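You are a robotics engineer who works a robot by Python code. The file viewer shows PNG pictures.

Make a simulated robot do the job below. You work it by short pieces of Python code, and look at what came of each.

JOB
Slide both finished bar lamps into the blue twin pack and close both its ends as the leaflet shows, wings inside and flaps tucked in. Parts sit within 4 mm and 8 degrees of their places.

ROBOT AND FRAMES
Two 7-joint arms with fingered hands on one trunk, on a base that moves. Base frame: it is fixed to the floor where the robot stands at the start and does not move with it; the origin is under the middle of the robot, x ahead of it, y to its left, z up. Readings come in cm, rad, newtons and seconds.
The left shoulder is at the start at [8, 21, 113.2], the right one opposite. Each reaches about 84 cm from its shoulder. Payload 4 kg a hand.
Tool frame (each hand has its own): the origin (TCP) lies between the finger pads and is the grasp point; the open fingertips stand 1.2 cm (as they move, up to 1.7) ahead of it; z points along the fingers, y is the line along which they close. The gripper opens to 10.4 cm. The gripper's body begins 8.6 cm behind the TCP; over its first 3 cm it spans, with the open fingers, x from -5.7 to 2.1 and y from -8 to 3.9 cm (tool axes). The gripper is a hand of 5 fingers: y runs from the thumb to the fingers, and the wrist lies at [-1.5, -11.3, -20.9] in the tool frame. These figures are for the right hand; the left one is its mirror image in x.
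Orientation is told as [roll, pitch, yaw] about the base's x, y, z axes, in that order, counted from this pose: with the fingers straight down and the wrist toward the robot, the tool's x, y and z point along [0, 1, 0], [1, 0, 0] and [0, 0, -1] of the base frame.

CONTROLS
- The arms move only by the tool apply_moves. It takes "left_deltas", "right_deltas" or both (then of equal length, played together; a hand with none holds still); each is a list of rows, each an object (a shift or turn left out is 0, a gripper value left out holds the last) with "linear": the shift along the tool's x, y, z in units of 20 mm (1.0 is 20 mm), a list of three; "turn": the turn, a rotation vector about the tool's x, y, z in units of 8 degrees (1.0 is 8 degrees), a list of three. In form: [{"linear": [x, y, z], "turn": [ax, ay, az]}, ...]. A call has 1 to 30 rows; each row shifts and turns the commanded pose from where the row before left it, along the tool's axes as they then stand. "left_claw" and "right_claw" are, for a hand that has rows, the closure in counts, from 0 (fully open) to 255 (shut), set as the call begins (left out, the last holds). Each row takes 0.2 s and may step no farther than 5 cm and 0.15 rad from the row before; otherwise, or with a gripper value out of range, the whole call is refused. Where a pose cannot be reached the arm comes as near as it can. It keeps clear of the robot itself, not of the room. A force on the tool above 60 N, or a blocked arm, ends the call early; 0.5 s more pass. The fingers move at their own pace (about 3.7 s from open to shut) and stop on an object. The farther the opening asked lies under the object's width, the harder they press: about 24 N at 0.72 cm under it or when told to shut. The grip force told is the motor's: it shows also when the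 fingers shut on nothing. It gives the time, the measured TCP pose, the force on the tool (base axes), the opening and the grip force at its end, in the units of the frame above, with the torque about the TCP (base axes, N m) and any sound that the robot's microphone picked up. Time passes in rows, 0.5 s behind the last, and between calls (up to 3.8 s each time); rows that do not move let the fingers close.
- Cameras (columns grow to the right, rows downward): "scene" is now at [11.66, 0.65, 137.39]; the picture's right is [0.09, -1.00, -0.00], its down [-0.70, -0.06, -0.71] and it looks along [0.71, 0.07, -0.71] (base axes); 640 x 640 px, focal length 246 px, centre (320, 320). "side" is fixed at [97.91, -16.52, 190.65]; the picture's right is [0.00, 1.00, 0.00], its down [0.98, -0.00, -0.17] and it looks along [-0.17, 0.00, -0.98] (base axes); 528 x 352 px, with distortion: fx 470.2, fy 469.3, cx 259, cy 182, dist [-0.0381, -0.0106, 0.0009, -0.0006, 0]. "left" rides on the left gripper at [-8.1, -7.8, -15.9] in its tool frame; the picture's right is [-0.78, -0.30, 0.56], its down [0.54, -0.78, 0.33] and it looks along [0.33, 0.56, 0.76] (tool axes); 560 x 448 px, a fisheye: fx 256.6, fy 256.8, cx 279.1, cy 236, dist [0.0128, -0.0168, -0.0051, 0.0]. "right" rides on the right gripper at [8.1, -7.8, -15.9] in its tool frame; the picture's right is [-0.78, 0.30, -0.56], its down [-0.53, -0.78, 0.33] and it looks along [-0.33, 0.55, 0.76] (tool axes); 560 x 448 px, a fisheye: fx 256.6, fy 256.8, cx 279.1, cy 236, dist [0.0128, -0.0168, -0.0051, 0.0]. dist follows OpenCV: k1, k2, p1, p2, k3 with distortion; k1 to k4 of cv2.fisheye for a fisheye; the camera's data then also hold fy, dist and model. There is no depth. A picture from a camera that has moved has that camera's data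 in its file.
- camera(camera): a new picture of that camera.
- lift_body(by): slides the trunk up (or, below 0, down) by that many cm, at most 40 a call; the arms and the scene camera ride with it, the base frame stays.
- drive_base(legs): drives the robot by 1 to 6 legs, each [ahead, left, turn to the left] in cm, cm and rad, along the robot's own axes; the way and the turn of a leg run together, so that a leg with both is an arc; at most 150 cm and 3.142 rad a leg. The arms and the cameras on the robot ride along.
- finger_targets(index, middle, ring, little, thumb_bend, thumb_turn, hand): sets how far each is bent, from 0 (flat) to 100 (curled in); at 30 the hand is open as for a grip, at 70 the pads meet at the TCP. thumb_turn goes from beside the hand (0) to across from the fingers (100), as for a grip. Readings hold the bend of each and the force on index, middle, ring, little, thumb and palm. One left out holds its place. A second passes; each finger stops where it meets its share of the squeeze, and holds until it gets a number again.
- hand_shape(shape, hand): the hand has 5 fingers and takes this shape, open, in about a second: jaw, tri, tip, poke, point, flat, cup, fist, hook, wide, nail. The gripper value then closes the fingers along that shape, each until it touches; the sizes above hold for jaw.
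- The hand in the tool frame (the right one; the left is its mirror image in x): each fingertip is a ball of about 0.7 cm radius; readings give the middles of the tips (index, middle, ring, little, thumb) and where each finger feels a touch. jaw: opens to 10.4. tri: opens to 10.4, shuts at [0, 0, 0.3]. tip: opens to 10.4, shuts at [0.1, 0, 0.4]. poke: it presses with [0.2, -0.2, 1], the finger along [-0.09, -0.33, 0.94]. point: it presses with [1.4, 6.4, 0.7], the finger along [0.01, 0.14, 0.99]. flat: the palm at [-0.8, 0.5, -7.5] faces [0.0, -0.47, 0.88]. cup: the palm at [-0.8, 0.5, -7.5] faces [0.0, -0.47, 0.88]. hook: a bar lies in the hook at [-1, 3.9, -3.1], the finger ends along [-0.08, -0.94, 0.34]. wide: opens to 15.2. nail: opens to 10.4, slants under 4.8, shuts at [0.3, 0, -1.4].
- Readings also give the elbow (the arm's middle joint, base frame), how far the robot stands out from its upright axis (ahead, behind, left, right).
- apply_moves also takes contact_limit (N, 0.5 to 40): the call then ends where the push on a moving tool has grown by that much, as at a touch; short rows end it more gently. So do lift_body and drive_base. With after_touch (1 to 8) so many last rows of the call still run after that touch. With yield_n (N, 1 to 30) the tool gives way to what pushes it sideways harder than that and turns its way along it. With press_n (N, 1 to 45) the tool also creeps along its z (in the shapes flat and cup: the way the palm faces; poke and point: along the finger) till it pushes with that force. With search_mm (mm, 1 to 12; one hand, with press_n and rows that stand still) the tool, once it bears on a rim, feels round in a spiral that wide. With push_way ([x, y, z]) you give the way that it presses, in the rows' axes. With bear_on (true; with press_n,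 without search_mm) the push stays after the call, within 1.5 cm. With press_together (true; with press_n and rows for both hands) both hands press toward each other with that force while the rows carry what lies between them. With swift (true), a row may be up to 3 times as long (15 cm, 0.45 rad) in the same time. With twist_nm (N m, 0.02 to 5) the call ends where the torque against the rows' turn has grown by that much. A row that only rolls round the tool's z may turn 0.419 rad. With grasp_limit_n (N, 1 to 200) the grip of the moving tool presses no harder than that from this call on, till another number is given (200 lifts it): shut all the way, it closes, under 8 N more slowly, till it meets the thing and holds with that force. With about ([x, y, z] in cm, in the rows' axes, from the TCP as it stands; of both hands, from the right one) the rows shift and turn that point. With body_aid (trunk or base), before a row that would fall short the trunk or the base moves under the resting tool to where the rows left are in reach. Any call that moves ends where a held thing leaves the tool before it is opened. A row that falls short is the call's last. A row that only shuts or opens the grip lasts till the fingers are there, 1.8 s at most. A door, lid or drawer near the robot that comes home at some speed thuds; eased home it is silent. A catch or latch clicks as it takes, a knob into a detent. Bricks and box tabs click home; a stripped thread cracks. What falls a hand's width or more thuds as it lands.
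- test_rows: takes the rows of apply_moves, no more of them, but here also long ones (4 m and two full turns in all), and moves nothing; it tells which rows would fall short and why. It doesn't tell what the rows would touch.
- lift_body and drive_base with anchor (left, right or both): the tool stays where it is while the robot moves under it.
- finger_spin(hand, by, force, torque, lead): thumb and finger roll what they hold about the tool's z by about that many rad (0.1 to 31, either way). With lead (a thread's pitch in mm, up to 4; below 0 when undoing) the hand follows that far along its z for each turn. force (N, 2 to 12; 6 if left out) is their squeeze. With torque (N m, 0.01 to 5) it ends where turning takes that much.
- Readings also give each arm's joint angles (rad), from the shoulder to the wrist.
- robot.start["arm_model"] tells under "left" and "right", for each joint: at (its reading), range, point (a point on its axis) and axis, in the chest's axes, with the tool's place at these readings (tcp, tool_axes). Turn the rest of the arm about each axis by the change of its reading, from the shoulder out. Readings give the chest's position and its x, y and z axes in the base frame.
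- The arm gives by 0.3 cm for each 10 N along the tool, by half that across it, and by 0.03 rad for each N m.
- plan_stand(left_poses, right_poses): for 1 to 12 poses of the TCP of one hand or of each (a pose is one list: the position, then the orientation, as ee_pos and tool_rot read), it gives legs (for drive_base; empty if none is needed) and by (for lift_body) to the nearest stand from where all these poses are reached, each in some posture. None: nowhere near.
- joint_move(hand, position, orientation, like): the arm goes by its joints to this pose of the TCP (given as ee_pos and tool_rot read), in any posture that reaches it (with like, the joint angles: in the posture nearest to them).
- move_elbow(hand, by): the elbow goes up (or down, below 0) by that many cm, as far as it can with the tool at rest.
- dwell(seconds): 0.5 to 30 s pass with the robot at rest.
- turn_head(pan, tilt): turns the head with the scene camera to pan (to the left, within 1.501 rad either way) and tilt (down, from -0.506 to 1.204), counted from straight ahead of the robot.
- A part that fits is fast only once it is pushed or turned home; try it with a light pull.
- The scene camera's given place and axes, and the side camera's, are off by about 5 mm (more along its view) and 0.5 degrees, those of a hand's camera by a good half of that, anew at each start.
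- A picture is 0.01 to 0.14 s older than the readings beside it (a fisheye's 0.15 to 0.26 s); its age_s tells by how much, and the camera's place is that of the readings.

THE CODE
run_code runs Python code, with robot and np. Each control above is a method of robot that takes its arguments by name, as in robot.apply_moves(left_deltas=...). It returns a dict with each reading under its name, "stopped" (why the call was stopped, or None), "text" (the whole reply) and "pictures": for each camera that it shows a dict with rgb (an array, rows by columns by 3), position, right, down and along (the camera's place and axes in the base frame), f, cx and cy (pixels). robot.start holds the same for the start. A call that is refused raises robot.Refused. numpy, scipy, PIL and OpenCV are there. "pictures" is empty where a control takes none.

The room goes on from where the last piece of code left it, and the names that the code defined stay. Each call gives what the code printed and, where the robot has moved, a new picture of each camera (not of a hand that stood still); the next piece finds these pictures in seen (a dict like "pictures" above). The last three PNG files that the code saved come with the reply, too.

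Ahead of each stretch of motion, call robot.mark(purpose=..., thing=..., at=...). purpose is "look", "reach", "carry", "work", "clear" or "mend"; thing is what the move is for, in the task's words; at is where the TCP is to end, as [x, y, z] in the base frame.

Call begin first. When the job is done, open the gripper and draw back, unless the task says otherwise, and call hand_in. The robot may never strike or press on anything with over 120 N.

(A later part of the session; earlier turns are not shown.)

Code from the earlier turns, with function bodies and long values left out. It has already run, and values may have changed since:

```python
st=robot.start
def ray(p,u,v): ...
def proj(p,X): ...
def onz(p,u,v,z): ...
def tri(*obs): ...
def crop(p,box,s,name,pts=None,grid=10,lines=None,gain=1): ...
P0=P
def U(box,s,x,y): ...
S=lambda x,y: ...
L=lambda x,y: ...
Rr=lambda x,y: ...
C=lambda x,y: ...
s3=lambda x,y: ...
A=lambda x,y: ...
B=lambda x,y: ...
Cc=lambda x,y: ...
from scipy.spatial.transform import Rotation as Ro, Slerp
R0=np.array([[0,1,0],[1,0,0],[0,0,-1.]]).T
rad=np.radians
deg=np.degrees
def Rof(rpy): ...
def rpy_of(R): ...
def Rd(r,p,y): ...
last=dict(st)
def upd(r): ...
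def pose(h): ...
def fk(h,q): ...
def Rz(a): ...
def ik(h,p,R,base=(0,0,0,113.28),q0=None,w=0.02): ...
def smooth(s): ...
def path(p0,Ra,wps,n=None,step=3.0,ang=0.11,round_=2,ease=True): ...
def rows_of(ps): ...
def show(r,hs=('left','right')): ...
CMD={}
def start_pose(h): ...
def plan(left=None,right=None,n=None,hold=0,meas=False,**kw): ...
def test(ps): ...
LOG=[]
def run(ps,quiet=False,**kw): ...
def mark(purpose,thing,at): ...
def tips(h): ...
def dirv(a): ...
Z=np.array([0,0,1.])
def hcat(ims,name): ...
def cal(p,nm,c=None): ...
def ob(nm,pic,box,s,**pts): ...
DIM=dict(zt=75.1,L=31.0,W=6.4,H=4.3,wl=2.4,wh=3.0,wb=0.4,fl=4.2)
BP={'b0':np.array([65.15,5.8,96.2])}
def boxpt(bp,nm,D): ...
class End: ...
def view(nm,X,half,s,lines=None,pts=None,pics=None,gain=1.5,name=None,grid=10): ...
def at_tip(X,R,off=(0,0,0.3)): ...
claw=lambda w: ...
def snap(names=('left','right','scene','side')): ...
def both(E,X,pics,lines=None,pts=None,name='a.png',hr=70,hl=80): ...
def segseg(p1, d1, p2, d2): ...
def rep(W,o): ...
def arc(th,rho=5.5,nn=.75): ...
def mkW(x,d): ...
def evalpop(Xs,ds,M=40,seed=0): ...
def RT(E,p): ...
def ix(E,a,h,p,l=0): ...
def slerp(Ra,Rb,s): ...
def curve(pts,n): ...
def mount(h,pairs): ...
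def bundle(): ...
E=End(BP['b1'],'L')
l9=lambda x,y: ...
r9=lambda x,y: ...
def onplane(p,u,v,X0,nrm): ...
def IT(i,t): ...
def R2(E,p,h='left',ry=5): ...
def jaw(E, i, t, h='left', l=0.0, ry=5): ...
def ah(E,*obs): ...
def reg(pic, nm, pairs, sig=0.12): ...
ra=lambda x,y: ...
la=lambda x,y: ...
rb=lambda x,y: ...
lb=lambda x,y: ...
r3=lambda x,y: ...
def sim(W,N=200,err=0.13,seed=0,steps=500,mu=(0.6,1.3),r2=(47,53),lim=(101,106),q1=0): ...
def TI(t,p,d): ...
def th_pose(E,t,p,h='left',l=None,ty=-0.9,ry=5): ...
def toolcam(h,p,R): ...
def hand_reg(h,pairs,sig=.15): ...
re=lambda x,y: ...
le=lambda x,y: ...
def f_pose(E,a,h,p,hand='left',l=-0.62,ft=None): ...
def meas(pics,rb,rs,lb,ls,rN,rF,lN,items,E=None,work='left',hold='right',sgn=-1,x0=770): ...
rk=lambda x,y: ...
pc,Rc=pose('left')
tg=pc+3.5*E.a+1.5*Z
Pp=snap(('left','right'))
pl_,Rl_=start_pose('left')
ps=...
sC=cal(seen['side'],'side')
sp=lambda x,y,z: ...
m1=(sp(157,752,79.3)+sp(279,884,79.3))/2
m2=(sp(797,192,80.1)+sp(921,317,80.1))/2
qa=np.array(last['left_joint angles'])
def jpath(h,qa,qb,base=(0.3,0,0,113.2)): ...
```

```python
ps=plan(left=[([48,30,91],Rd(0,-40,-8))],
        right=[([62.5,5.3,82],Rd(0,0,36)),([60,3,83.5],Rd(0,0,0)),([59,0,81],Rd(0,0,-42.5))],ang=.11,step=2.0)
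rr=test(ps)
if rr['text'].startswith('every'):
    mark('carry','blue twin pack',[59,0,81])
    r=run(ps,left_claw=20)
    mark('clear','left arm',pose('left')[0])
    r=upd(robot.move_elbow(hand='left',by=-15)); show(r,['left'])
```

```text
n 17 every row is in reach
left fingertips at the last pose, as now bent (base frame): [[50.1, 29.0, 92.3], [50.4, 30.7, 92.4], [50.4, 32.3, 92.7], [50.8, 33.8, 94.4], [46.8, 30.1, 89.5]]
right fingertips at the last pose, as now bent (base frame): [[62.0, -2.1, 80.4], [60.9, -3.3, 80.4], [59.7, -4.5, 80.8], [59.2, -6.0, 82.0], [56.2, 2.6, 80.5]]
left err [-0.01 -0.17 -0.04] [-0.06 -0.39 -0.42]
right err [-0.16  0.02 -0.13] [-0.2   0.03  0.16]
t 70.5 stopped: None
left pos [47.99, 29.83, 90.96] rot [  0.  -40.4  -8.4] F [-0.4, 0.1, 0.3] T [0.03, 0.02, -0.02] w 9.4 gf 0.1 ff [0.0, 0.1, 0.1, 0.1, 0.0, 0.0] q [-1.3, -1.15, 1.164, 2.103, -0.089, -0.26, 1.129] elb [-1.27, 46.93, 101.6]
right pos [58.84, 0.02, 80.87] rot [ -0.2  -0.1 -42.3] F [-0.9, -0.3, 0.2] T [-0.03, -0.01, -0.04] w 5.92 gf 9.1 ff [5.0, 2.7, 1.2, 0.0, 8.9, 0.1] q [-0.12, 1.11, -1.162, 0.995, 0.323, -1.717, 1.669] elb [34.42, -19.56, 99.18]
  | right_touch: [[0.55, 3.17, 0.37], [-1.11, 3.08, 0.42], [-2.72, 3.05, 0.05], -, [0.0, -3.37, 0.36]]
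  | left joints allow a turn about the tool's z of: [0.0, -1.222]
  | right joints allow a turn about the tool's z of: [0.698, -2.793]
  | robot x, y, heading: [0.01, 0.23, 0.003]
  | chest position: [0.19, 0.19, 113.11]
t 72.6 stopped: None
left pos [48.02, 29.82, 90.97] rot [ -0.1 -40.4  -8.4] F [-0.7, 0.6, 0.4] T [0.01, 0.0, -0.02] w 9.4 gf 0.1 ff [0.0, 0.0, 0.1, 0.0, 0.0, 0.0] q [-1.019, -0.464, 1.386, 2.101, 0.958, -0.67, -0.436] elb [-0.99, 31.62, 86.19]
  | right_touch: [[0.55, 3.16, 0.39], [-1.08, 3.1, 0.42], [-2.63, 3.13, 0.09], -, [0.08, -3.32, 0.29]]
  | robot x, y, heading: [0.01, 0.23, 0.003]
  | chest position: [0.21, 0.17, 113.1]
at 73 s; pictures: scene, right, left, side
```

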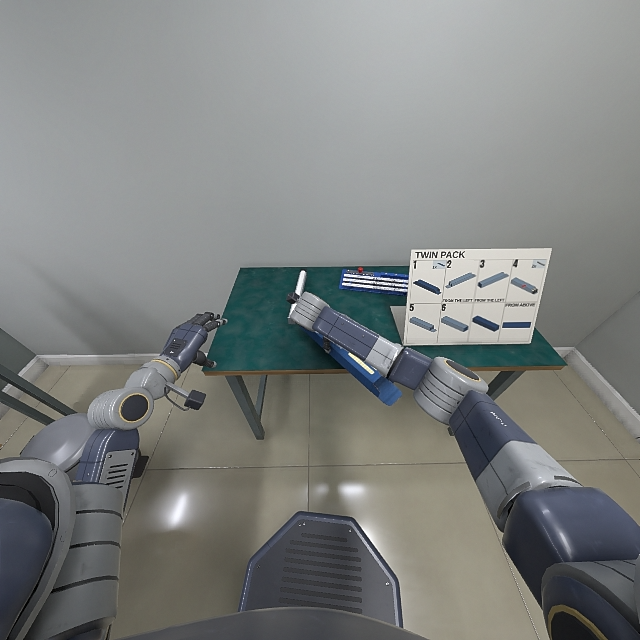

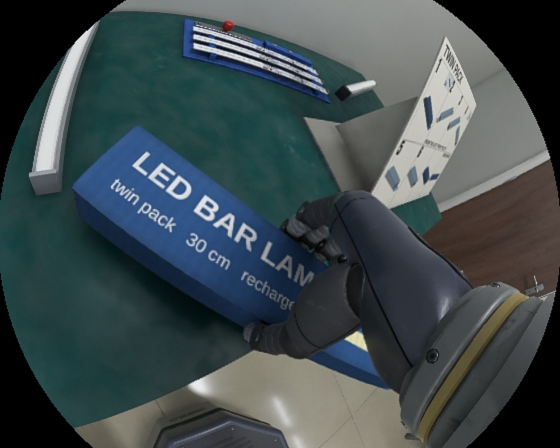

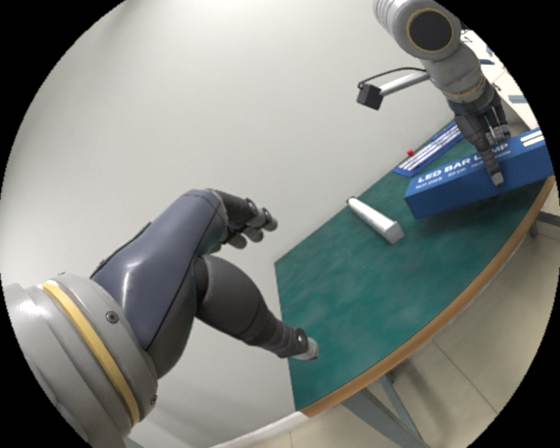

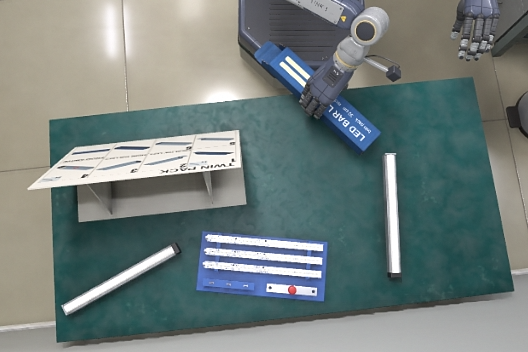

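```python
Pq=dict(seen); STq=dict(last)
test(plan(left=[([56,16,89],Rd(0,-10,-35)),([61,4,84],Rd(0,0,-45)),([62,3,77.6],Rd(0,0,-45))],step=4,ang=.14))
view('side',[59,0,81],75,7,name='a.png',gain=1,pics=Pq)
hcat([crop(Pq['right'],(60,115,160,235),7,None,gain=1.6),crop(Pq['left'],(335,160,445,255),7,None,gain=1.3)],'b.png')
hcat([crop(Pq['right'],(325,70,385,110),12,None,gain=1.8),crop(Pq['right'],(15,140,85,205),10,None,gain=1.6)],'c.png')
```

```text
n 12 every row is in reach
left fingertips at the last pose, as now bent (base frame): [[65.3, -1.5, 77.2], [66.5, -0.2, 77.2], [67.7, 0.8, 77.7], [68.8, 2.0, 79.5], [57.9, 6.9, 77.3]]
side box (250, 27, 400, 177) s 7
at 73 s; pictures: scene, side, a.png, b.png, c.png
```

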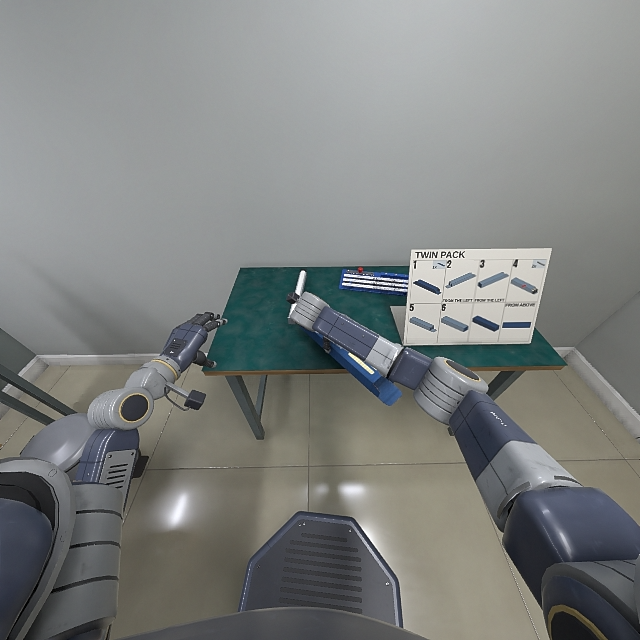

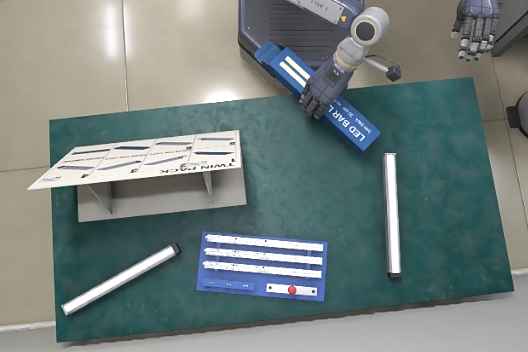

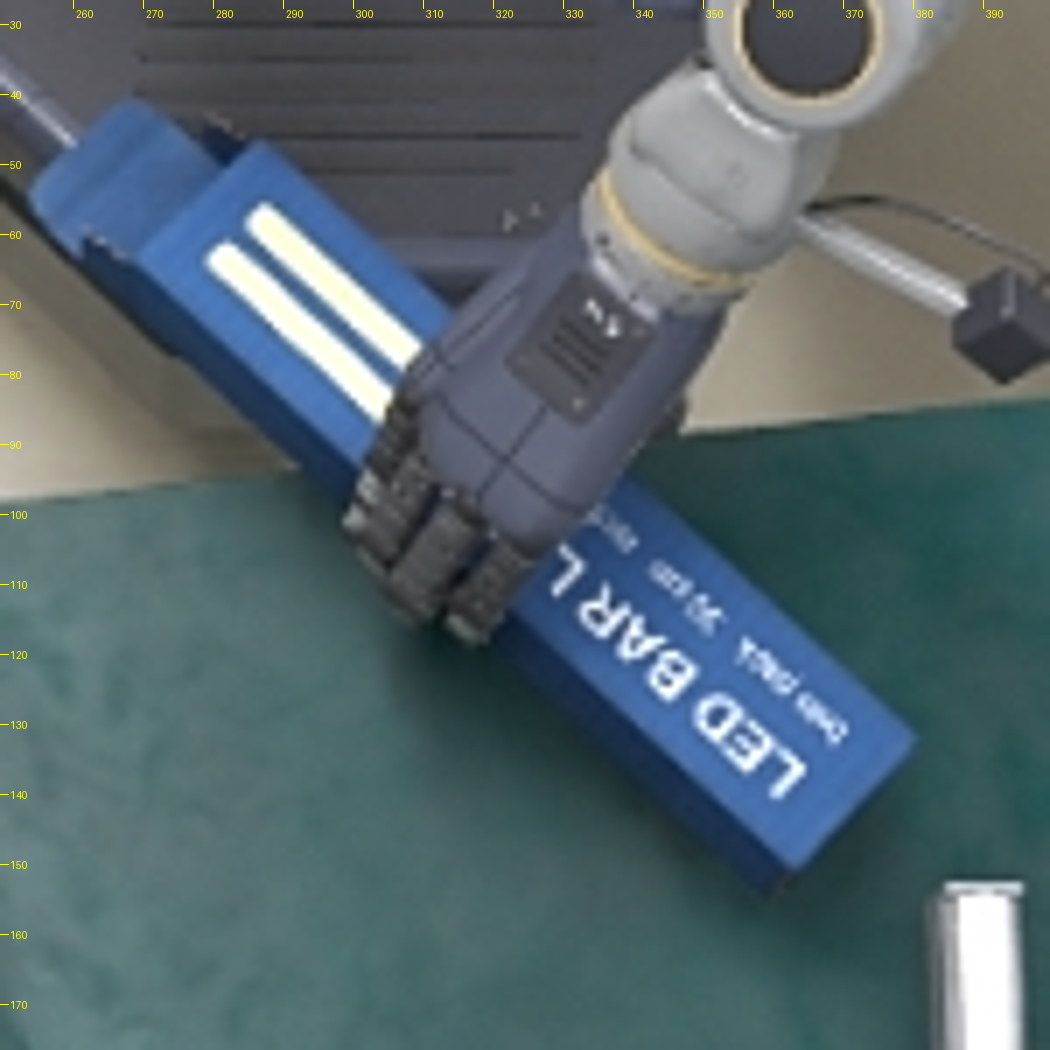

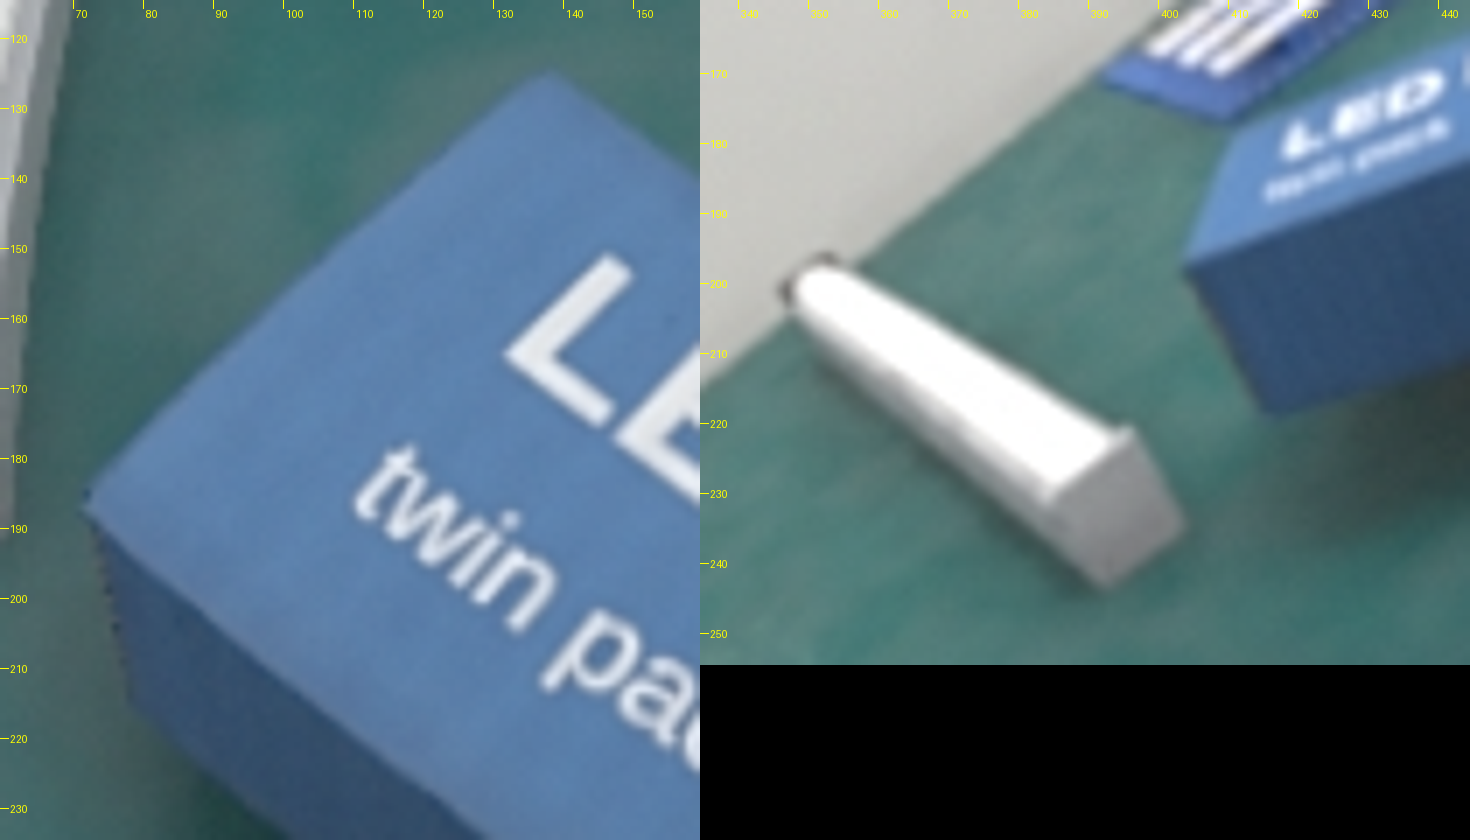

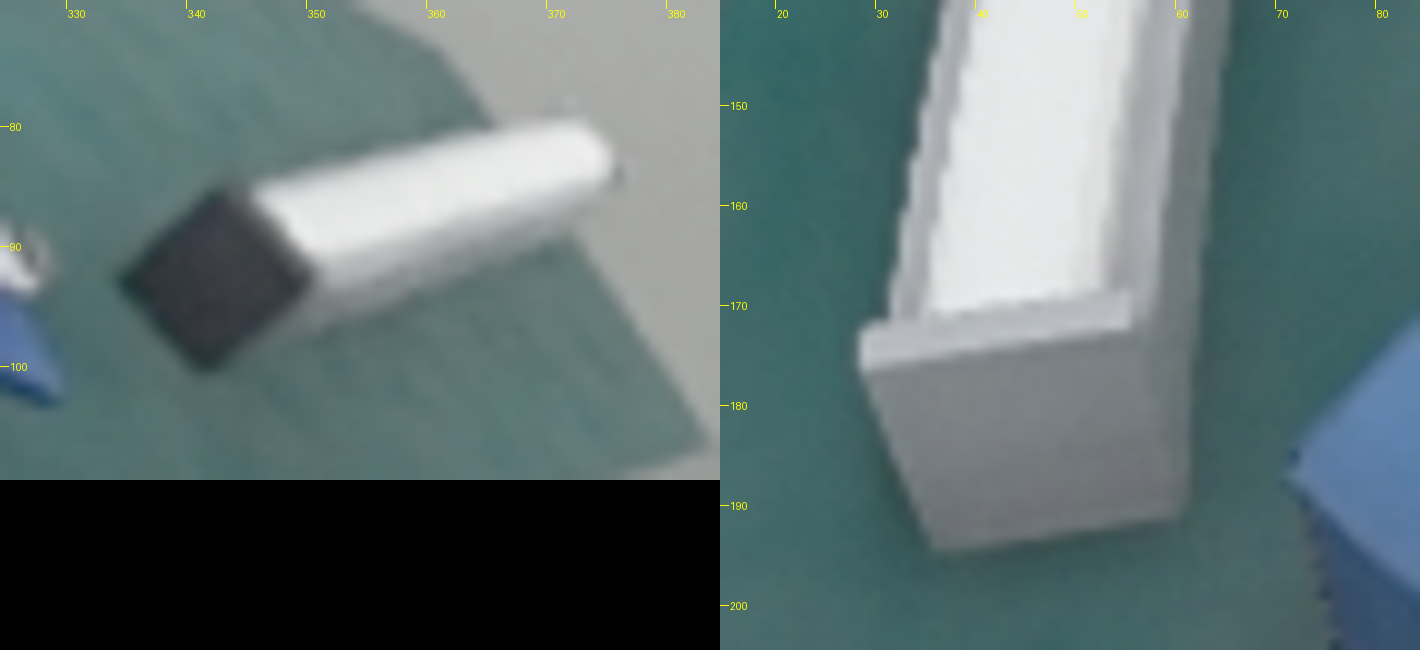

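```python
qS=cal(Pq['side'],'side'); qR=cal(Pq['right'],'right'); qL=cal(Pq['left'],'left'); s0=cal(P0['side'],'side')
sq=lambda x,y:(qS,*U((250,27),7,x,y)); rq=lambda x,y:(qR,*U((60,115),7,x,y)); lq=lambda x,y:(qL,*U((335,160),7,x-700,y))
c1,e1=tri(sq(919,737),rq(80,510),lq(1182,268)); c2,e2=tri(sq(796,870),rq(552,68),lq(1232,135)); print(c1,e1,c2,e2)
print('bottom',tri(rq(132,705),lq(1268,418)))
m2=(c1+c2)/2
for z in(82,82.3,82.6):
    m1=(onz(*sq(258,137),z)+onz(*sq(132,257),z))/2; print(z,m1,np.linalg.norm(m2-m1),deg(np.arctan2(*(m2-m1)[1::-1])))
ra_=lambda x,y:(qR,*U((15,140),10,x-720,y))
for a,b in [((862,372),(1046,505)),((1132,328),(1133,428)),((933,553),(1105,592)),((1187,515),(1189,523))]: print('A',tri(ra_(*a),lq(*b)))
A2=lambda x,y:(s0,*U((20,100),5,x,y)); B2=lambda x,y:(s0,*U((350,60),5,x,y)); rb_=lambda x,y:(qR,*U((325,70),12,x,y))
print('B',tri(A2(801,762),rb_(218,188)),tri(A2(776,712),rb_(313,278)))
for n,o in dict(a1=B2(174,465),a2=B2(231,465),a3=B2(204,1085),a4=B2(256,1085),b1=A2(206,1027),b2=A2(233,1078),b3=A2(776,712),b4=A2(801,762)).items(): print(n,onz(*o,77.9))
hcat([crop(P0['side'],(378,262,410,286),20,None,gain=1.8,grid=5),crop(P0['side'],(162,236,188,260),20,None,gain=1.8,grid=5)],'a.png')
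hcat([crop(P0['side'],(374,142,406,166),20,None,gain=1,grid=5),crop(P0['side'],(54,298,80,322),20,None,gain=1,grid=5)],'b.png')
```

```text
[66.79 12.95 82.46] [0.03, 0.11, 0.08] [71.48  8.48 82.46] [0.08, 0.21, 0.13]
bottom (array([66.89, 12.89, 78.19]), [0.06, 0.06])
82 [ 46.83 -11.7   82.  ] 31.621020997664868 45.134892045652435
82.3 [ 46.97 -11.71  82.3 ] 31.528427579992805 45.33419680864887
82.6 [ 47.11 -11.72  82.6 ] 31.43906372650561 45.53463607478109
A (array([71.07, 17.72, 77.77]), [0.15, 0.15])
A (array([70.75, 14.92, 78.22]), [0.07, 0.07])
A (array([70.91, 17.65, 74.92]), [0.1, 0.1])
A (array([70.78, 14.89, 75.13]), [0.07, 0.07])
B (array([ 95.18, -35.21,  77.73]), [0.09, 0.09]) (array([ 92.88, -36.37,  78.02]), [0.01, 0.01])
a1 [70.8  14.86 77.9 ]
a2 [70.79 17.71 77.9 ]
a3 [101.06  14.94  77.9 ]
a4 [101.07  17.43  77.9 ]
b1 [107.74 -62.88  77.9 ]
b2 [110.07 -61.45  77.9 ]
b3 [ 92.88 -36.39  77.9 ]
b4 [ 95.25 -35.13  77.9 ]
at 73 s; pictures: a.png, b.png
```

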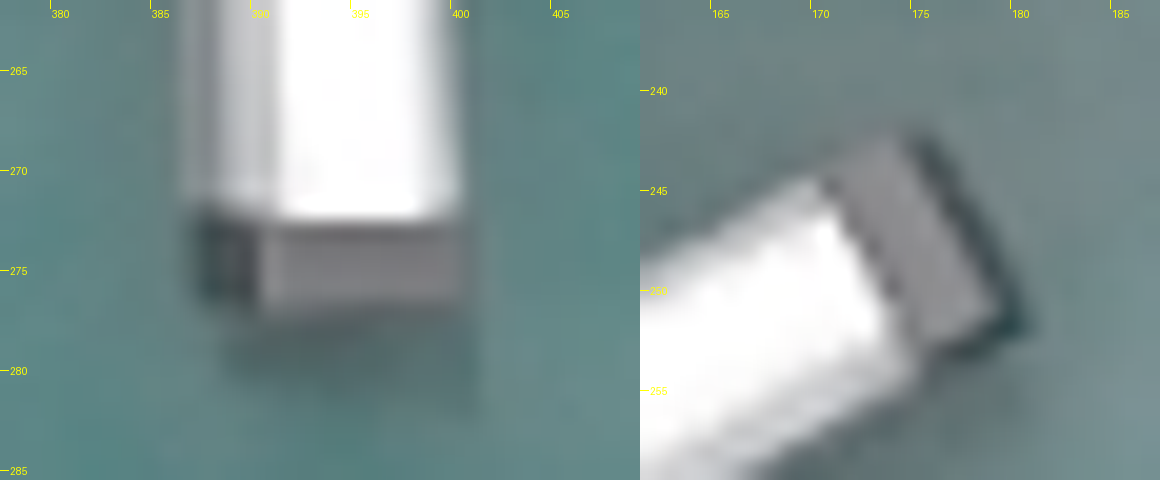

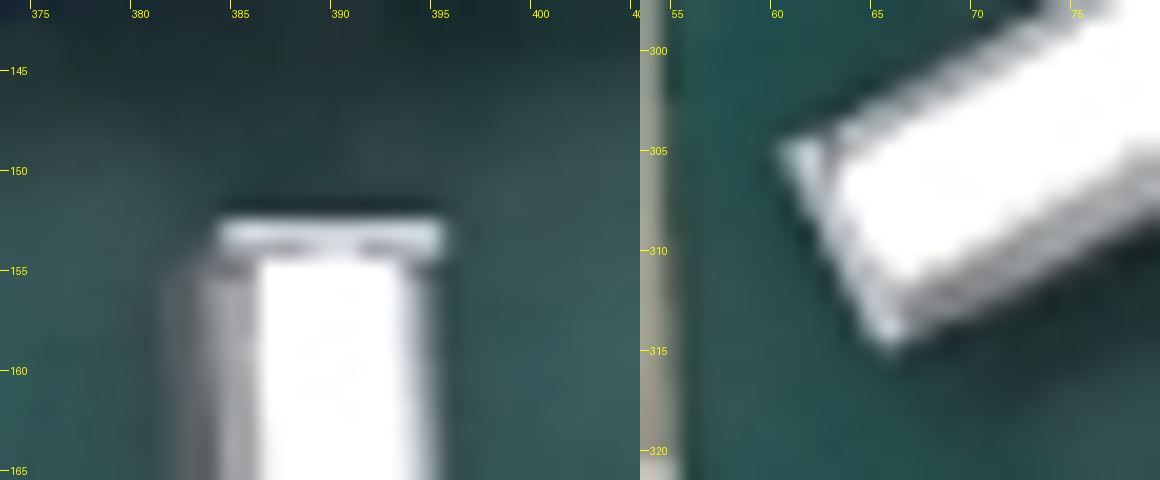

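```python
def drive(legs,**kw):
    r=upd(robot.drive_base(legs=[[float(x) for x in l] for l in legs],**kw)); CMD.clear(); show(r); return r
mark('carry','blue twin pack',[71.8,0.5,81])
r=drive([[13,0.5,0]])
if not r['stopped']:
    tg=np.array([71.8,0.5,77.6]); mark('carry','blue twin pack',tg)
    r=run(plan(right=[(tg,Rd(0,0,-42.6))],n=7),contact_limit=4)
```

```text
t 74.6 stopped: None
left pos [61.04, 30.53, 90.89] rot [  0.  -40.4  -8.3] F [0.8, 0.3, -0.2] T [0.01, 0.03, 0.01] w 9.4 gf 0.1 ff [0.1, 0.1, 0.1, 0.1, 0.1, 0.1] q [-1.018, -0.468, 1.384, 2.105, 0.956, -0.672, -0.431] elb [12.02, 32.07, 86.5]
right pos [71.96, 0.53, 80.83] rot [ -0.2  -0.1 -42.2] F [-0.7, -0.4, -0.2] T [-0.02, 0.03, -0.01] w 5.87 gf 10.0 ff [5.7, 2.6, 1.1, 0.0, 9.5, 0.0] q [-0.124, 1.112, -1.161, 0.99, 0.325, -1.716, 1.667] elb [47.63, -18.75, 99.0]
  | right_touch: [[0.63, 3.19, 0.38], [-0.99, 3.04, 0.39], [-2.78, 3.04, -0.02], -, [0.02, -3.32, 0.33]]
  | robot x, y, heading: [13.17, 0.42, 0.001]
  | chest position: [13.31, 0.49, 113.12]
right err [0.08 0.11 0.13] [0.22 0.5  0.03]
t 76.5 stopped: None
right pos [71.88, 0.61, 77.73] rot [ -0.2   0.5 -42.6] F [0.5, -0.6, 0.4] T [-0.03, 0.02, 0.03] w 5.87 gf 9.7 ff [5.7, 2.6, 1.1, 0.1, 9.5, 0.0] q [-0.136, 1.063, -1.166, 0.948, 0.298, -1.656, 1.696] elb [46.46, -18.77, 97.78]
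  | right_touch: [[0.55, 3.13, 0.45], [-1.01, 3.12, 0.38], [-2.75, 3.02, -0.01], -, [0.02, -3.3, 0.29]]
  | right joints allow a turn about the tool's z of: [0.698, -2.618]
  | robot x, y, heading: [13.17, 0.42, 0.001]
  | chest position: [13.33, 0.5, 113.12]
at 76 s; pictures: scene, right, left, side
```

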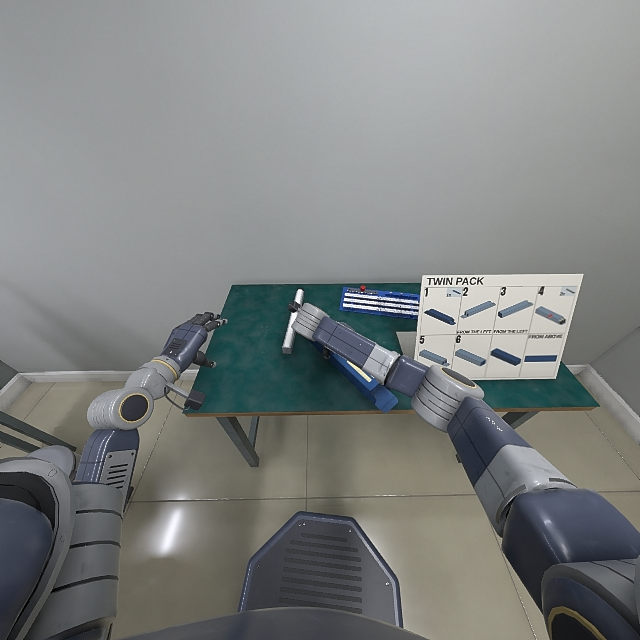

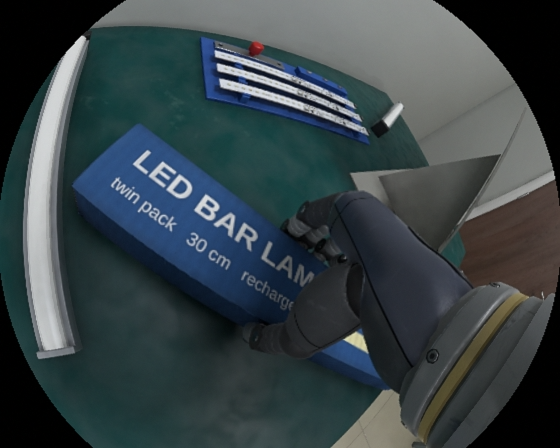

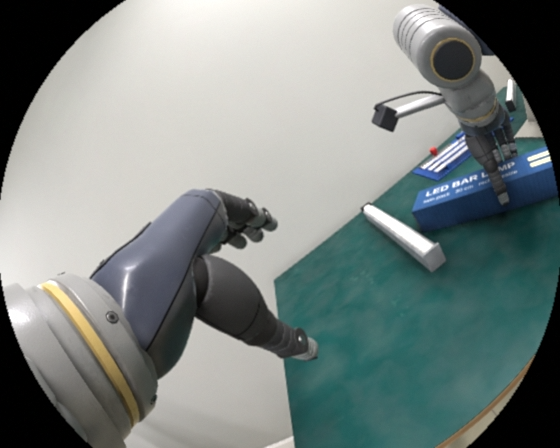

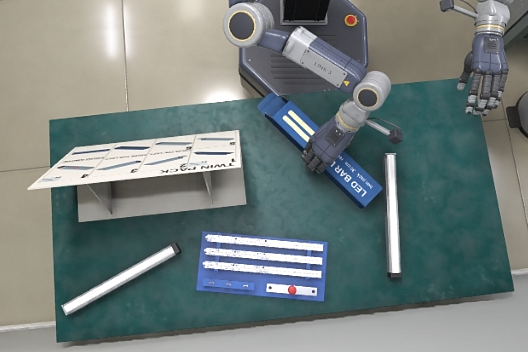

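```python
pc,Rc=start_pose('right')
up=[(pc,Rc)]*4+path(pc,Rc,[(pc+[0,0,5.5],Rc)],n=3)
mark('clear','blue twin pack',up[-1][0])
r=run({'right':up},right_claw=claw(8.8))
ps=plan(right=[([68.5,11.3,84.5],Rd(0,0,90))],ang=.125)
rr=test(ps)
if rr['text'].startswith('every') and not r['stopped']:
    mark('reach','first bar lamp',[88,16.3,84.5])
    r=run(ps,right_claw=claw(5.2))
    r=drive([[19.5,5,0]])
```

```text
right err [-0.03  0.18  0.1 ] [0.27 0.38 0.03]
t 79.1 stopped: None
right pos [71.77, 0.68, 83.2] rot [ -0.1   0.5 -42.6] F [-0.1, 0.2, -0.2] T [-0.03, 0.0, -0.01] w 8.74 gf 0.1 ff [0.0, 0.0, 0.0, 0.0, 0.1, 0.1] q [-0.115, 1.143, -1.141, 1.028, 0.342, -1.77, 1.658] elb [48.2, -19.24, 99.82]
  | right joints allow a turn about the tool's z of: [0.873, -2.793]
  | robot x, y, heading: [13.17, 0.42, 0.001]
  | chest position: [13.33, 0.49, 113.1]
n 22 every row is in reach
right fingertips at the last pose, as now bent (base frame): [[67.9, 16.4, 84.2], [69.6, 16.4, 84.2], [71.3, 16.5, 84.5], [72.8, 16.4, 86.2], [68.5, 6.1, 84.2]]
right err [-0.03 -0.02 -0.05] [-0.12  0.23  0.41]
t 84.0 stopped: None
right pos [68.47, 11.28, 84.45] rot [ 0.2  0.1 90.4] F [1.0, 1.0, -0.3] T [0.01, -0.02, 0.05] w 5.15 gf 0.1 ff [0.0, 0.0, 0.0, 0.0, 0.0, 0.0] q [-0.03, 1.223, -1.093, 0.82, 1.485, -1.23, -0.901] elb [49.11, -21.5, 102.05]
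  | right joints allow a turn about the tool's z of: [2.793, -0.524]
  | robot x, y, heading: [13.17, 0.42, 0.001]
  | chest position: [13.34, 0.48, 113.1]
t 85.8 stopped: None
left pos [80.13, 35.3, 91.1] rot [  0.2 -40.4  -8.4] F [-1.2, 0.5, -0.4] T [0.02, -0.02, 0.0] w 9.4 gf 0.0 ff [0.1, 0.0, 0.0, 0.0, 0.1, 0.0] q [-1.014, -0.469, 1.382, 2.108, 0.958, -0.672, -0.431] elb [31.32, 36.66, 86.56]
right pos [87.6, 16.11, 84.62] rot [ 0.1  0.1 90.1] F [-0.7, -0.2, 0.1] T [-0.01, -0.01, -0.01] w 5.15 gf 0.0 ff [0.0, 0.0, 0.1, 0.1, 0.0, 0.1] q [-0.026, 1.222, -1.094, 0.827, 1.484, -1.23, -0.897] elb [68.21, -16.75, 101.9]
  | robot x, y, heading: [32.51, 5.41, 0.002]
  | chest position: [32.43, 5.54, 113.14]
at 86 s; pictures: scene, right, left, side
```

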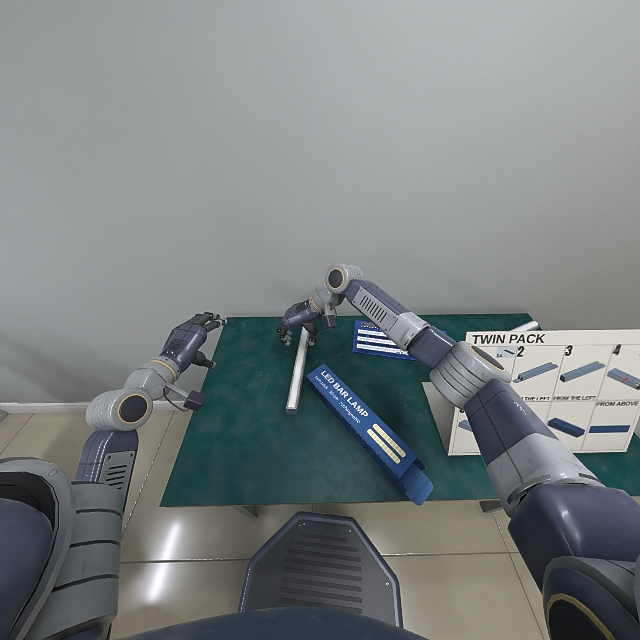

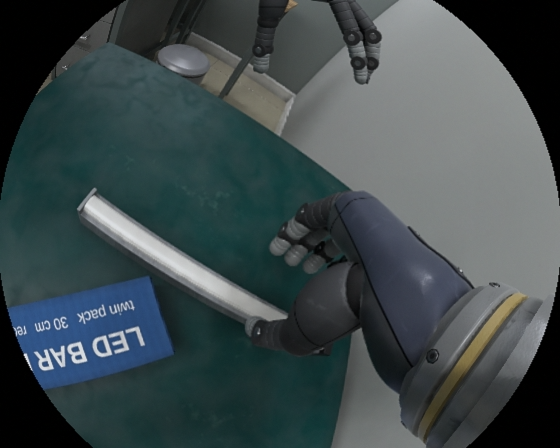

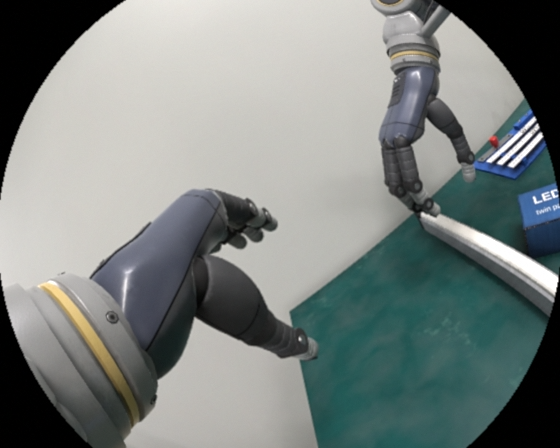

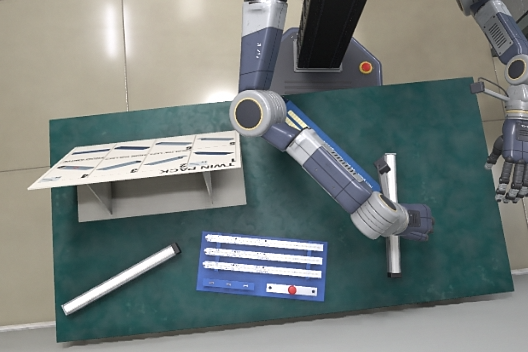

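```python
LL,LW,LH=30.25,2.75,2.95
def lampwire(c,ang,z0=None,tilt=0):
    u=dirv(ang)+Z*np.tan(rad(tilt)); w=dirv(ang+90); c=np.array([c[0],c[1],DIM['zt'] if z0 is None else z0]); Ls=[]
    cs=[(1,0),(1,1),(-1,1),(-1,0)]
    for i,(a,b) in enumerate(cs):
        o=w*a*LW/2+Z*b*LH; a2,b2=cs[(i+1)%4]; o2=w*a2*LW/2+Z*b2*LH
        Ls+=[(c+o-u*LL/2,c+o+u*LL/2),(c+o+u*LL/2,c+o2+u*LL/2),(c+o-u*LL/2,c+o2-u*LL/2)]
    return Ls
Pr=dict(seen); STr=dict(last)
BP['b2']=np.array([71.1,0.1,45.2]); E2=End(BP['b2'],'R')
crop(cal(Pr['right'],'right'),(60,170,340,380),5,'a.png',lines=lampwire((85.95,16.25),180)+E2.wire(),gain=1.4)
view('scene',E2(-12,0,2),85,6,E2.wire(),pics=Pr,name='b.png',gain=1.2)
```

```text
scene box (279, 341, 449, 511) s 6
at 86 s; pictures: a.png, b.png
```

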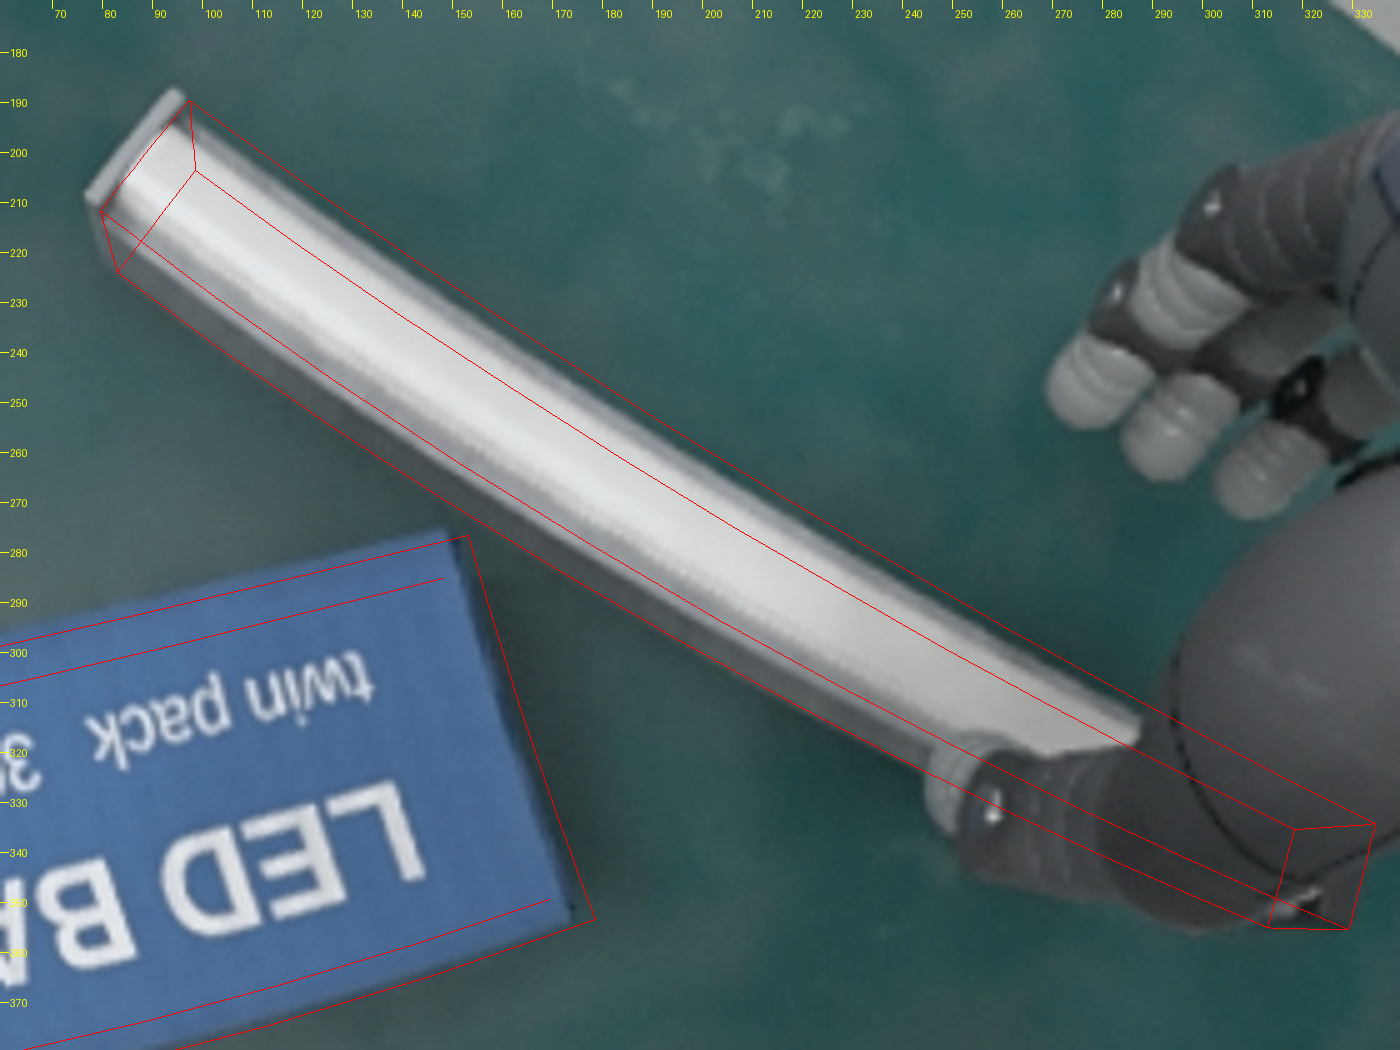

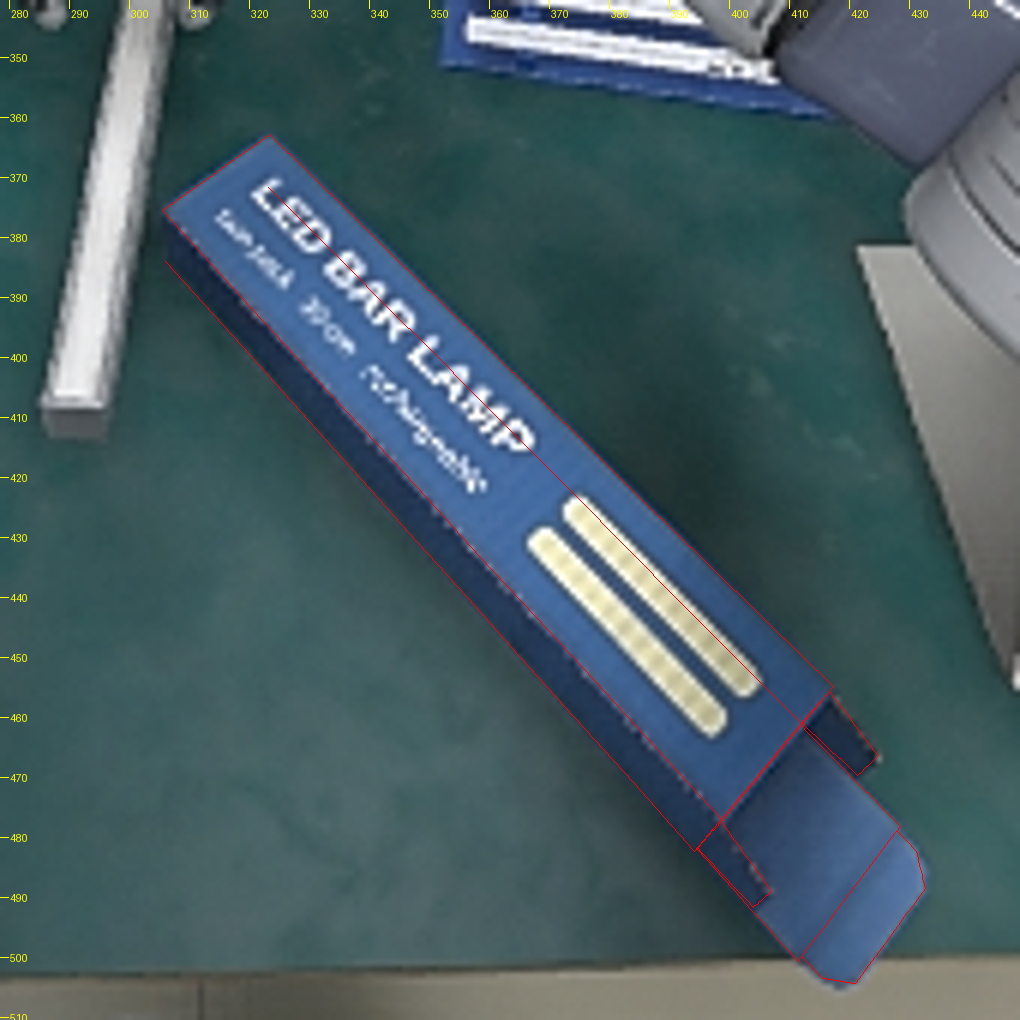

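```python
gA=np.array([87.8,16.25,76.7]); RA=Rd(0,0,90)
mark('reach','first bar lamp',gA)
r=run(plan(right=[(gA,RA)],step=1.5),right_claw=claw(4.6))
if not r['stopped']:
    r=run(plan(right=[(gA,RA)],n=1,hold=3),right_claw=255,grasp_limit_n=18); print(last['right_fingertips'])
    mark('carry','first bar lamp',gA+[-1,0,7.5])
    r=run(plan(right=[(gA+[0,0,4],RA),(gA+[-1,0,7.5],RA)],step=1.5,hold=2))
```

```text
right err [0.14 0.05 0.05] [-0.06  0.17  0.13]
t 87.9 stopped: None
right pos [87.94, 16.3, 76.75] rot [ 0.2  0.1 90.1] F [-0.9, -0.6, -0.1] T [0.02, -0.03, 0.01] w 4.56 gf 0.1 ff [0.0, 0.0, 0.1, 0.0, 0.1, 0.1] q [-0.082, 1.108, -1.077, 0.688, 1.459, -1.122, -1.047] elb [66.86, -15.19, 98.8]
  | right joints allow a turn about the tool's z of: [2.618, -0.349]
  | robot x, y, heading: [32.53, 5.43, 0.002]
  | chest position: [32.65, 5.58, 113.13]
right err [0.14 0.01 0.04] [-0.23  0.11  0.41]
t 90.1 stopped: None
right pos [87.94, 16.26, 76.74] rot [ 0.1  0.2 90.4] F [-1.2, 0.1, 0.2] T [0.02, -0.02, 0.1] w 1.79 gf 18.2 ff [8.7, 4.3, 3.6, 1.5, 18.1, 0.0] q [-0.082, 1.108, -1.077, 0.686, 1.461, -1.124, -1.051] elb [66.86, -15.19, 98.8]
  | right_touch: [[0.6, 0.86, 0.43], [-1.13, 0.96, 0.41], [-2.76, 0.79, 0.11], [-4.06, 0.7, -1.17], [0.09, -1.78, 0.32]]
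  | right joints allow a turn about the tool's z of: [2.618, -0.349]
  | robot x, y, heading: [32.53, 5.43, 0.002]
  | chest position: [32.66, 5.58, 113.13]
[[0.6, 1.43, 0.42], [-1.17, 1.41, 0.39], [-2.83, 1.3, 0.13], [-4.26, 1.21, -1.23], [0.07, -2.3, 0.32]]
right err [ 0.28 -0.12 -0.09] [-0.23 -0.17  0.18]
t 91.8 stopped: None
right pos [87.08, 16.13, 84.11] rot [-0.2  0.2 90.2] F [-0.2, -0.5, -1.5] T [-0.01, -0.15, 0.0] w 1.66 gf 18.0 ff [8.8, 5.9, 3.3, 0.3, 18.3, 0.0] q [-0.009, 1.196, -1.093, 0.881, 1.454, -1.225, -0.869] elb [68.04, -17.33, 101.15]
  | right_touch: [[0.58, 1.01, 0.42], [-1.07, 0.92, 0.29], [-2.74, 0.72, -0.01], -, [0.04, -1.86, 0.33]]
  | right joints allow a turn about the tool's z of: [2.793, -0.524]
  | robot x, y, heading: [32.53, 5.43, 0.002]
  | chest position: [32.67, 5.54, 112.93]
at 92 s; pictures: scene, right, side
```

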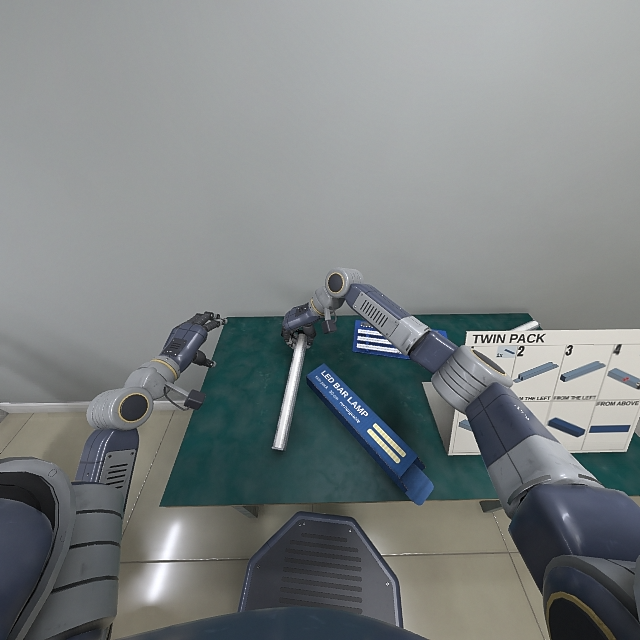

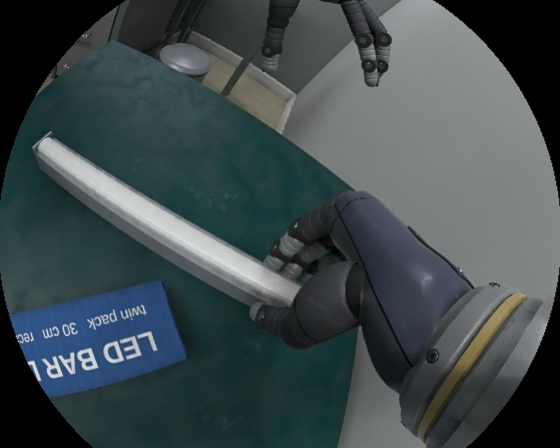

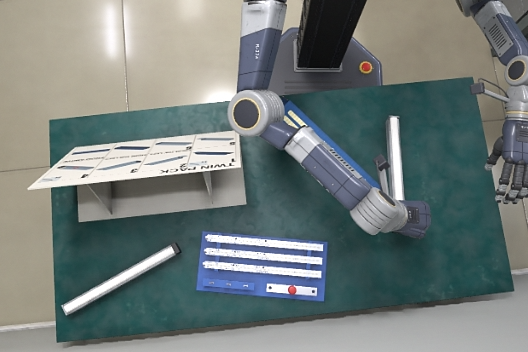

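```python
Ps=snap(); STs=dict(last)
pm_,Rm_=pose('right')
c=pm_+Rm_@[1.95,-.45,1.75]
W_=lampwire(c[:2],181,c[2])
hcat([view('right',c+[-15,0,1.5],30,9,W_,pics=Ps),view('scene',c+[-15,0,1.5],20,13,W_,pics=Ps,gain=1),view('side',c+[-15,0,1.5],20,13,W_,pics=Ps,gain=1)],'a.png')
crop(cal(Ps['left'],'left'),(370,150,560,300),7,'b.png',lines=W_)
YA=E2.yaw-90
def Rpush(yaw,roll,pitch): return Rz(rad(yaw))@Ro.from_euler('x',rad(roll)).as_matrix()@Ro.from_euler('y',rad(pitch)).as_matrix()@R0
print(Rpush(YA,30,-10)[:,2])
for b in[(7,0,0,113),(8,4,0,113),(11,0,0,118)]:
    print(b)
    q=[-.1,1.0,-1.1,1.,.3,-1.7,1.7]
    for nm,p,R in[('ins0',E2(21,-1.6,2.2),Rd(0,0,YA)),('ins1',E2(6.5,-1.6,2),Rd(0,0,YA)),('push0',E2(22,-4.5,2.4),Rpush(YA,10,-10)),('push1',E2(0,-4.5,2.6),Rpush(YA,32,-10))]:
        q,e,pts=ik('right',p,R,b,q0=q); print(nm,q,round(e,2),pts[3],pts[5])
    q,e,pts=ik('left',E2(-19.5,0,2.6),Rd(0,0,YA),b,q0=[0,1,1,1,0,-1,0]); print('hold',q,round(e,2))
```

```text
right box (46, 133, 106, 193) s 9
scene box (270, 380, 310, 420) s 13
side box (374, 123, 414, 163) s 13
[ 0.47  0.23 -0.85]
(7, 0, 0, 113)
ins0 [ 1.18  1.11 -2.02  2.09  0.33 -1.63  1.85] 0.0 [ 23.88 -46.93 100.55] [ 37.28 -20.13  98.06]
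ins1 [ 0.59  1.1  -1.72  1.66  0.48 -1.7   1.9 ] 0.0 [ 36.32 -37.69  99.71] [47.5  -9.84 97.87]
push0 [ 1.25  1.26 -2.27  2.12  0.07 -1.44  2.19] 0.0 [ 22.8  -48.96 105.03] [ 33.91 -22.73  95.43]
push1 [ 0.68  1.05 -1.92  1.67  0.02 -1.35  2.43] 0.0 [ 34.49 -39.17  98.89] [ 44.88 -11.68  92.55]
hold [-0.38  0.98  0.58  0.74  0.   -1.18 -0.86] 0.0
(8, 4, 0, 113)
ins0 [ 0.46 -0.1  -0.29  2.11 -0.38 -1.46  0.54] 0.0 [ 11.48 -15.33  83.39] [ 37.28 -20.12  98.06]
ins1 [ 0.13  0.28 -0.42  1.74 -0.45 -1.66  0.96] 0.0 [ 22.5  -18.69  83.7 ] [47.5  -9.84 97.86]
push0 [ 0.33 -0.25 -0.01  2.13 -0.26 -1.08  0.57] 0.0 [  7.3  -14.03  84.46] [ 33.91 -22.72  95.43]
push1 [ 0.03  0.09 -0.23  1.74 -0.48 -1.01  1.32] 0.0 [ 16.98 -17.5   82.99] [ 44.88 -11.68  92.54]
hold [-0.46  0.97  0.57  0.75 -0.02 -1.15 -0.78] 0.0
(11, 0, 0, 118)
ins0 [ 1.16  1.17 -2.33  2.08  0.23 -1.52  2.14] 0.0 [ 29.23 -47.42 107.79] [ 37.28 -20.13  98.07]
ins1 [ 0.62  1.08 -1.95  1.7   0.45 -1.62  2.1 ] 0.0 [ 39.99 -38.13 104.74] [47.5  -9.85 97.87]
push0 [ 1.16  1.27 -2.56  2.07 -0.06 -1.44  2.51] 0.0 [ 29.89 -48.18 110.93] [ 33.92 -22.73  95.44]
push1 [ 0.68  1.04 -2.14  1.67 -0.06 -1.36  2.65] 0.0 [ 38.74 -38.87 103.83] [ 44.88 -11.69  92.55]
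hold [-0.45  0.79  0.57  0.9   0.08 -1.15 -0.87] 0.0
at 92 s; pictures: a.png, b.png
```

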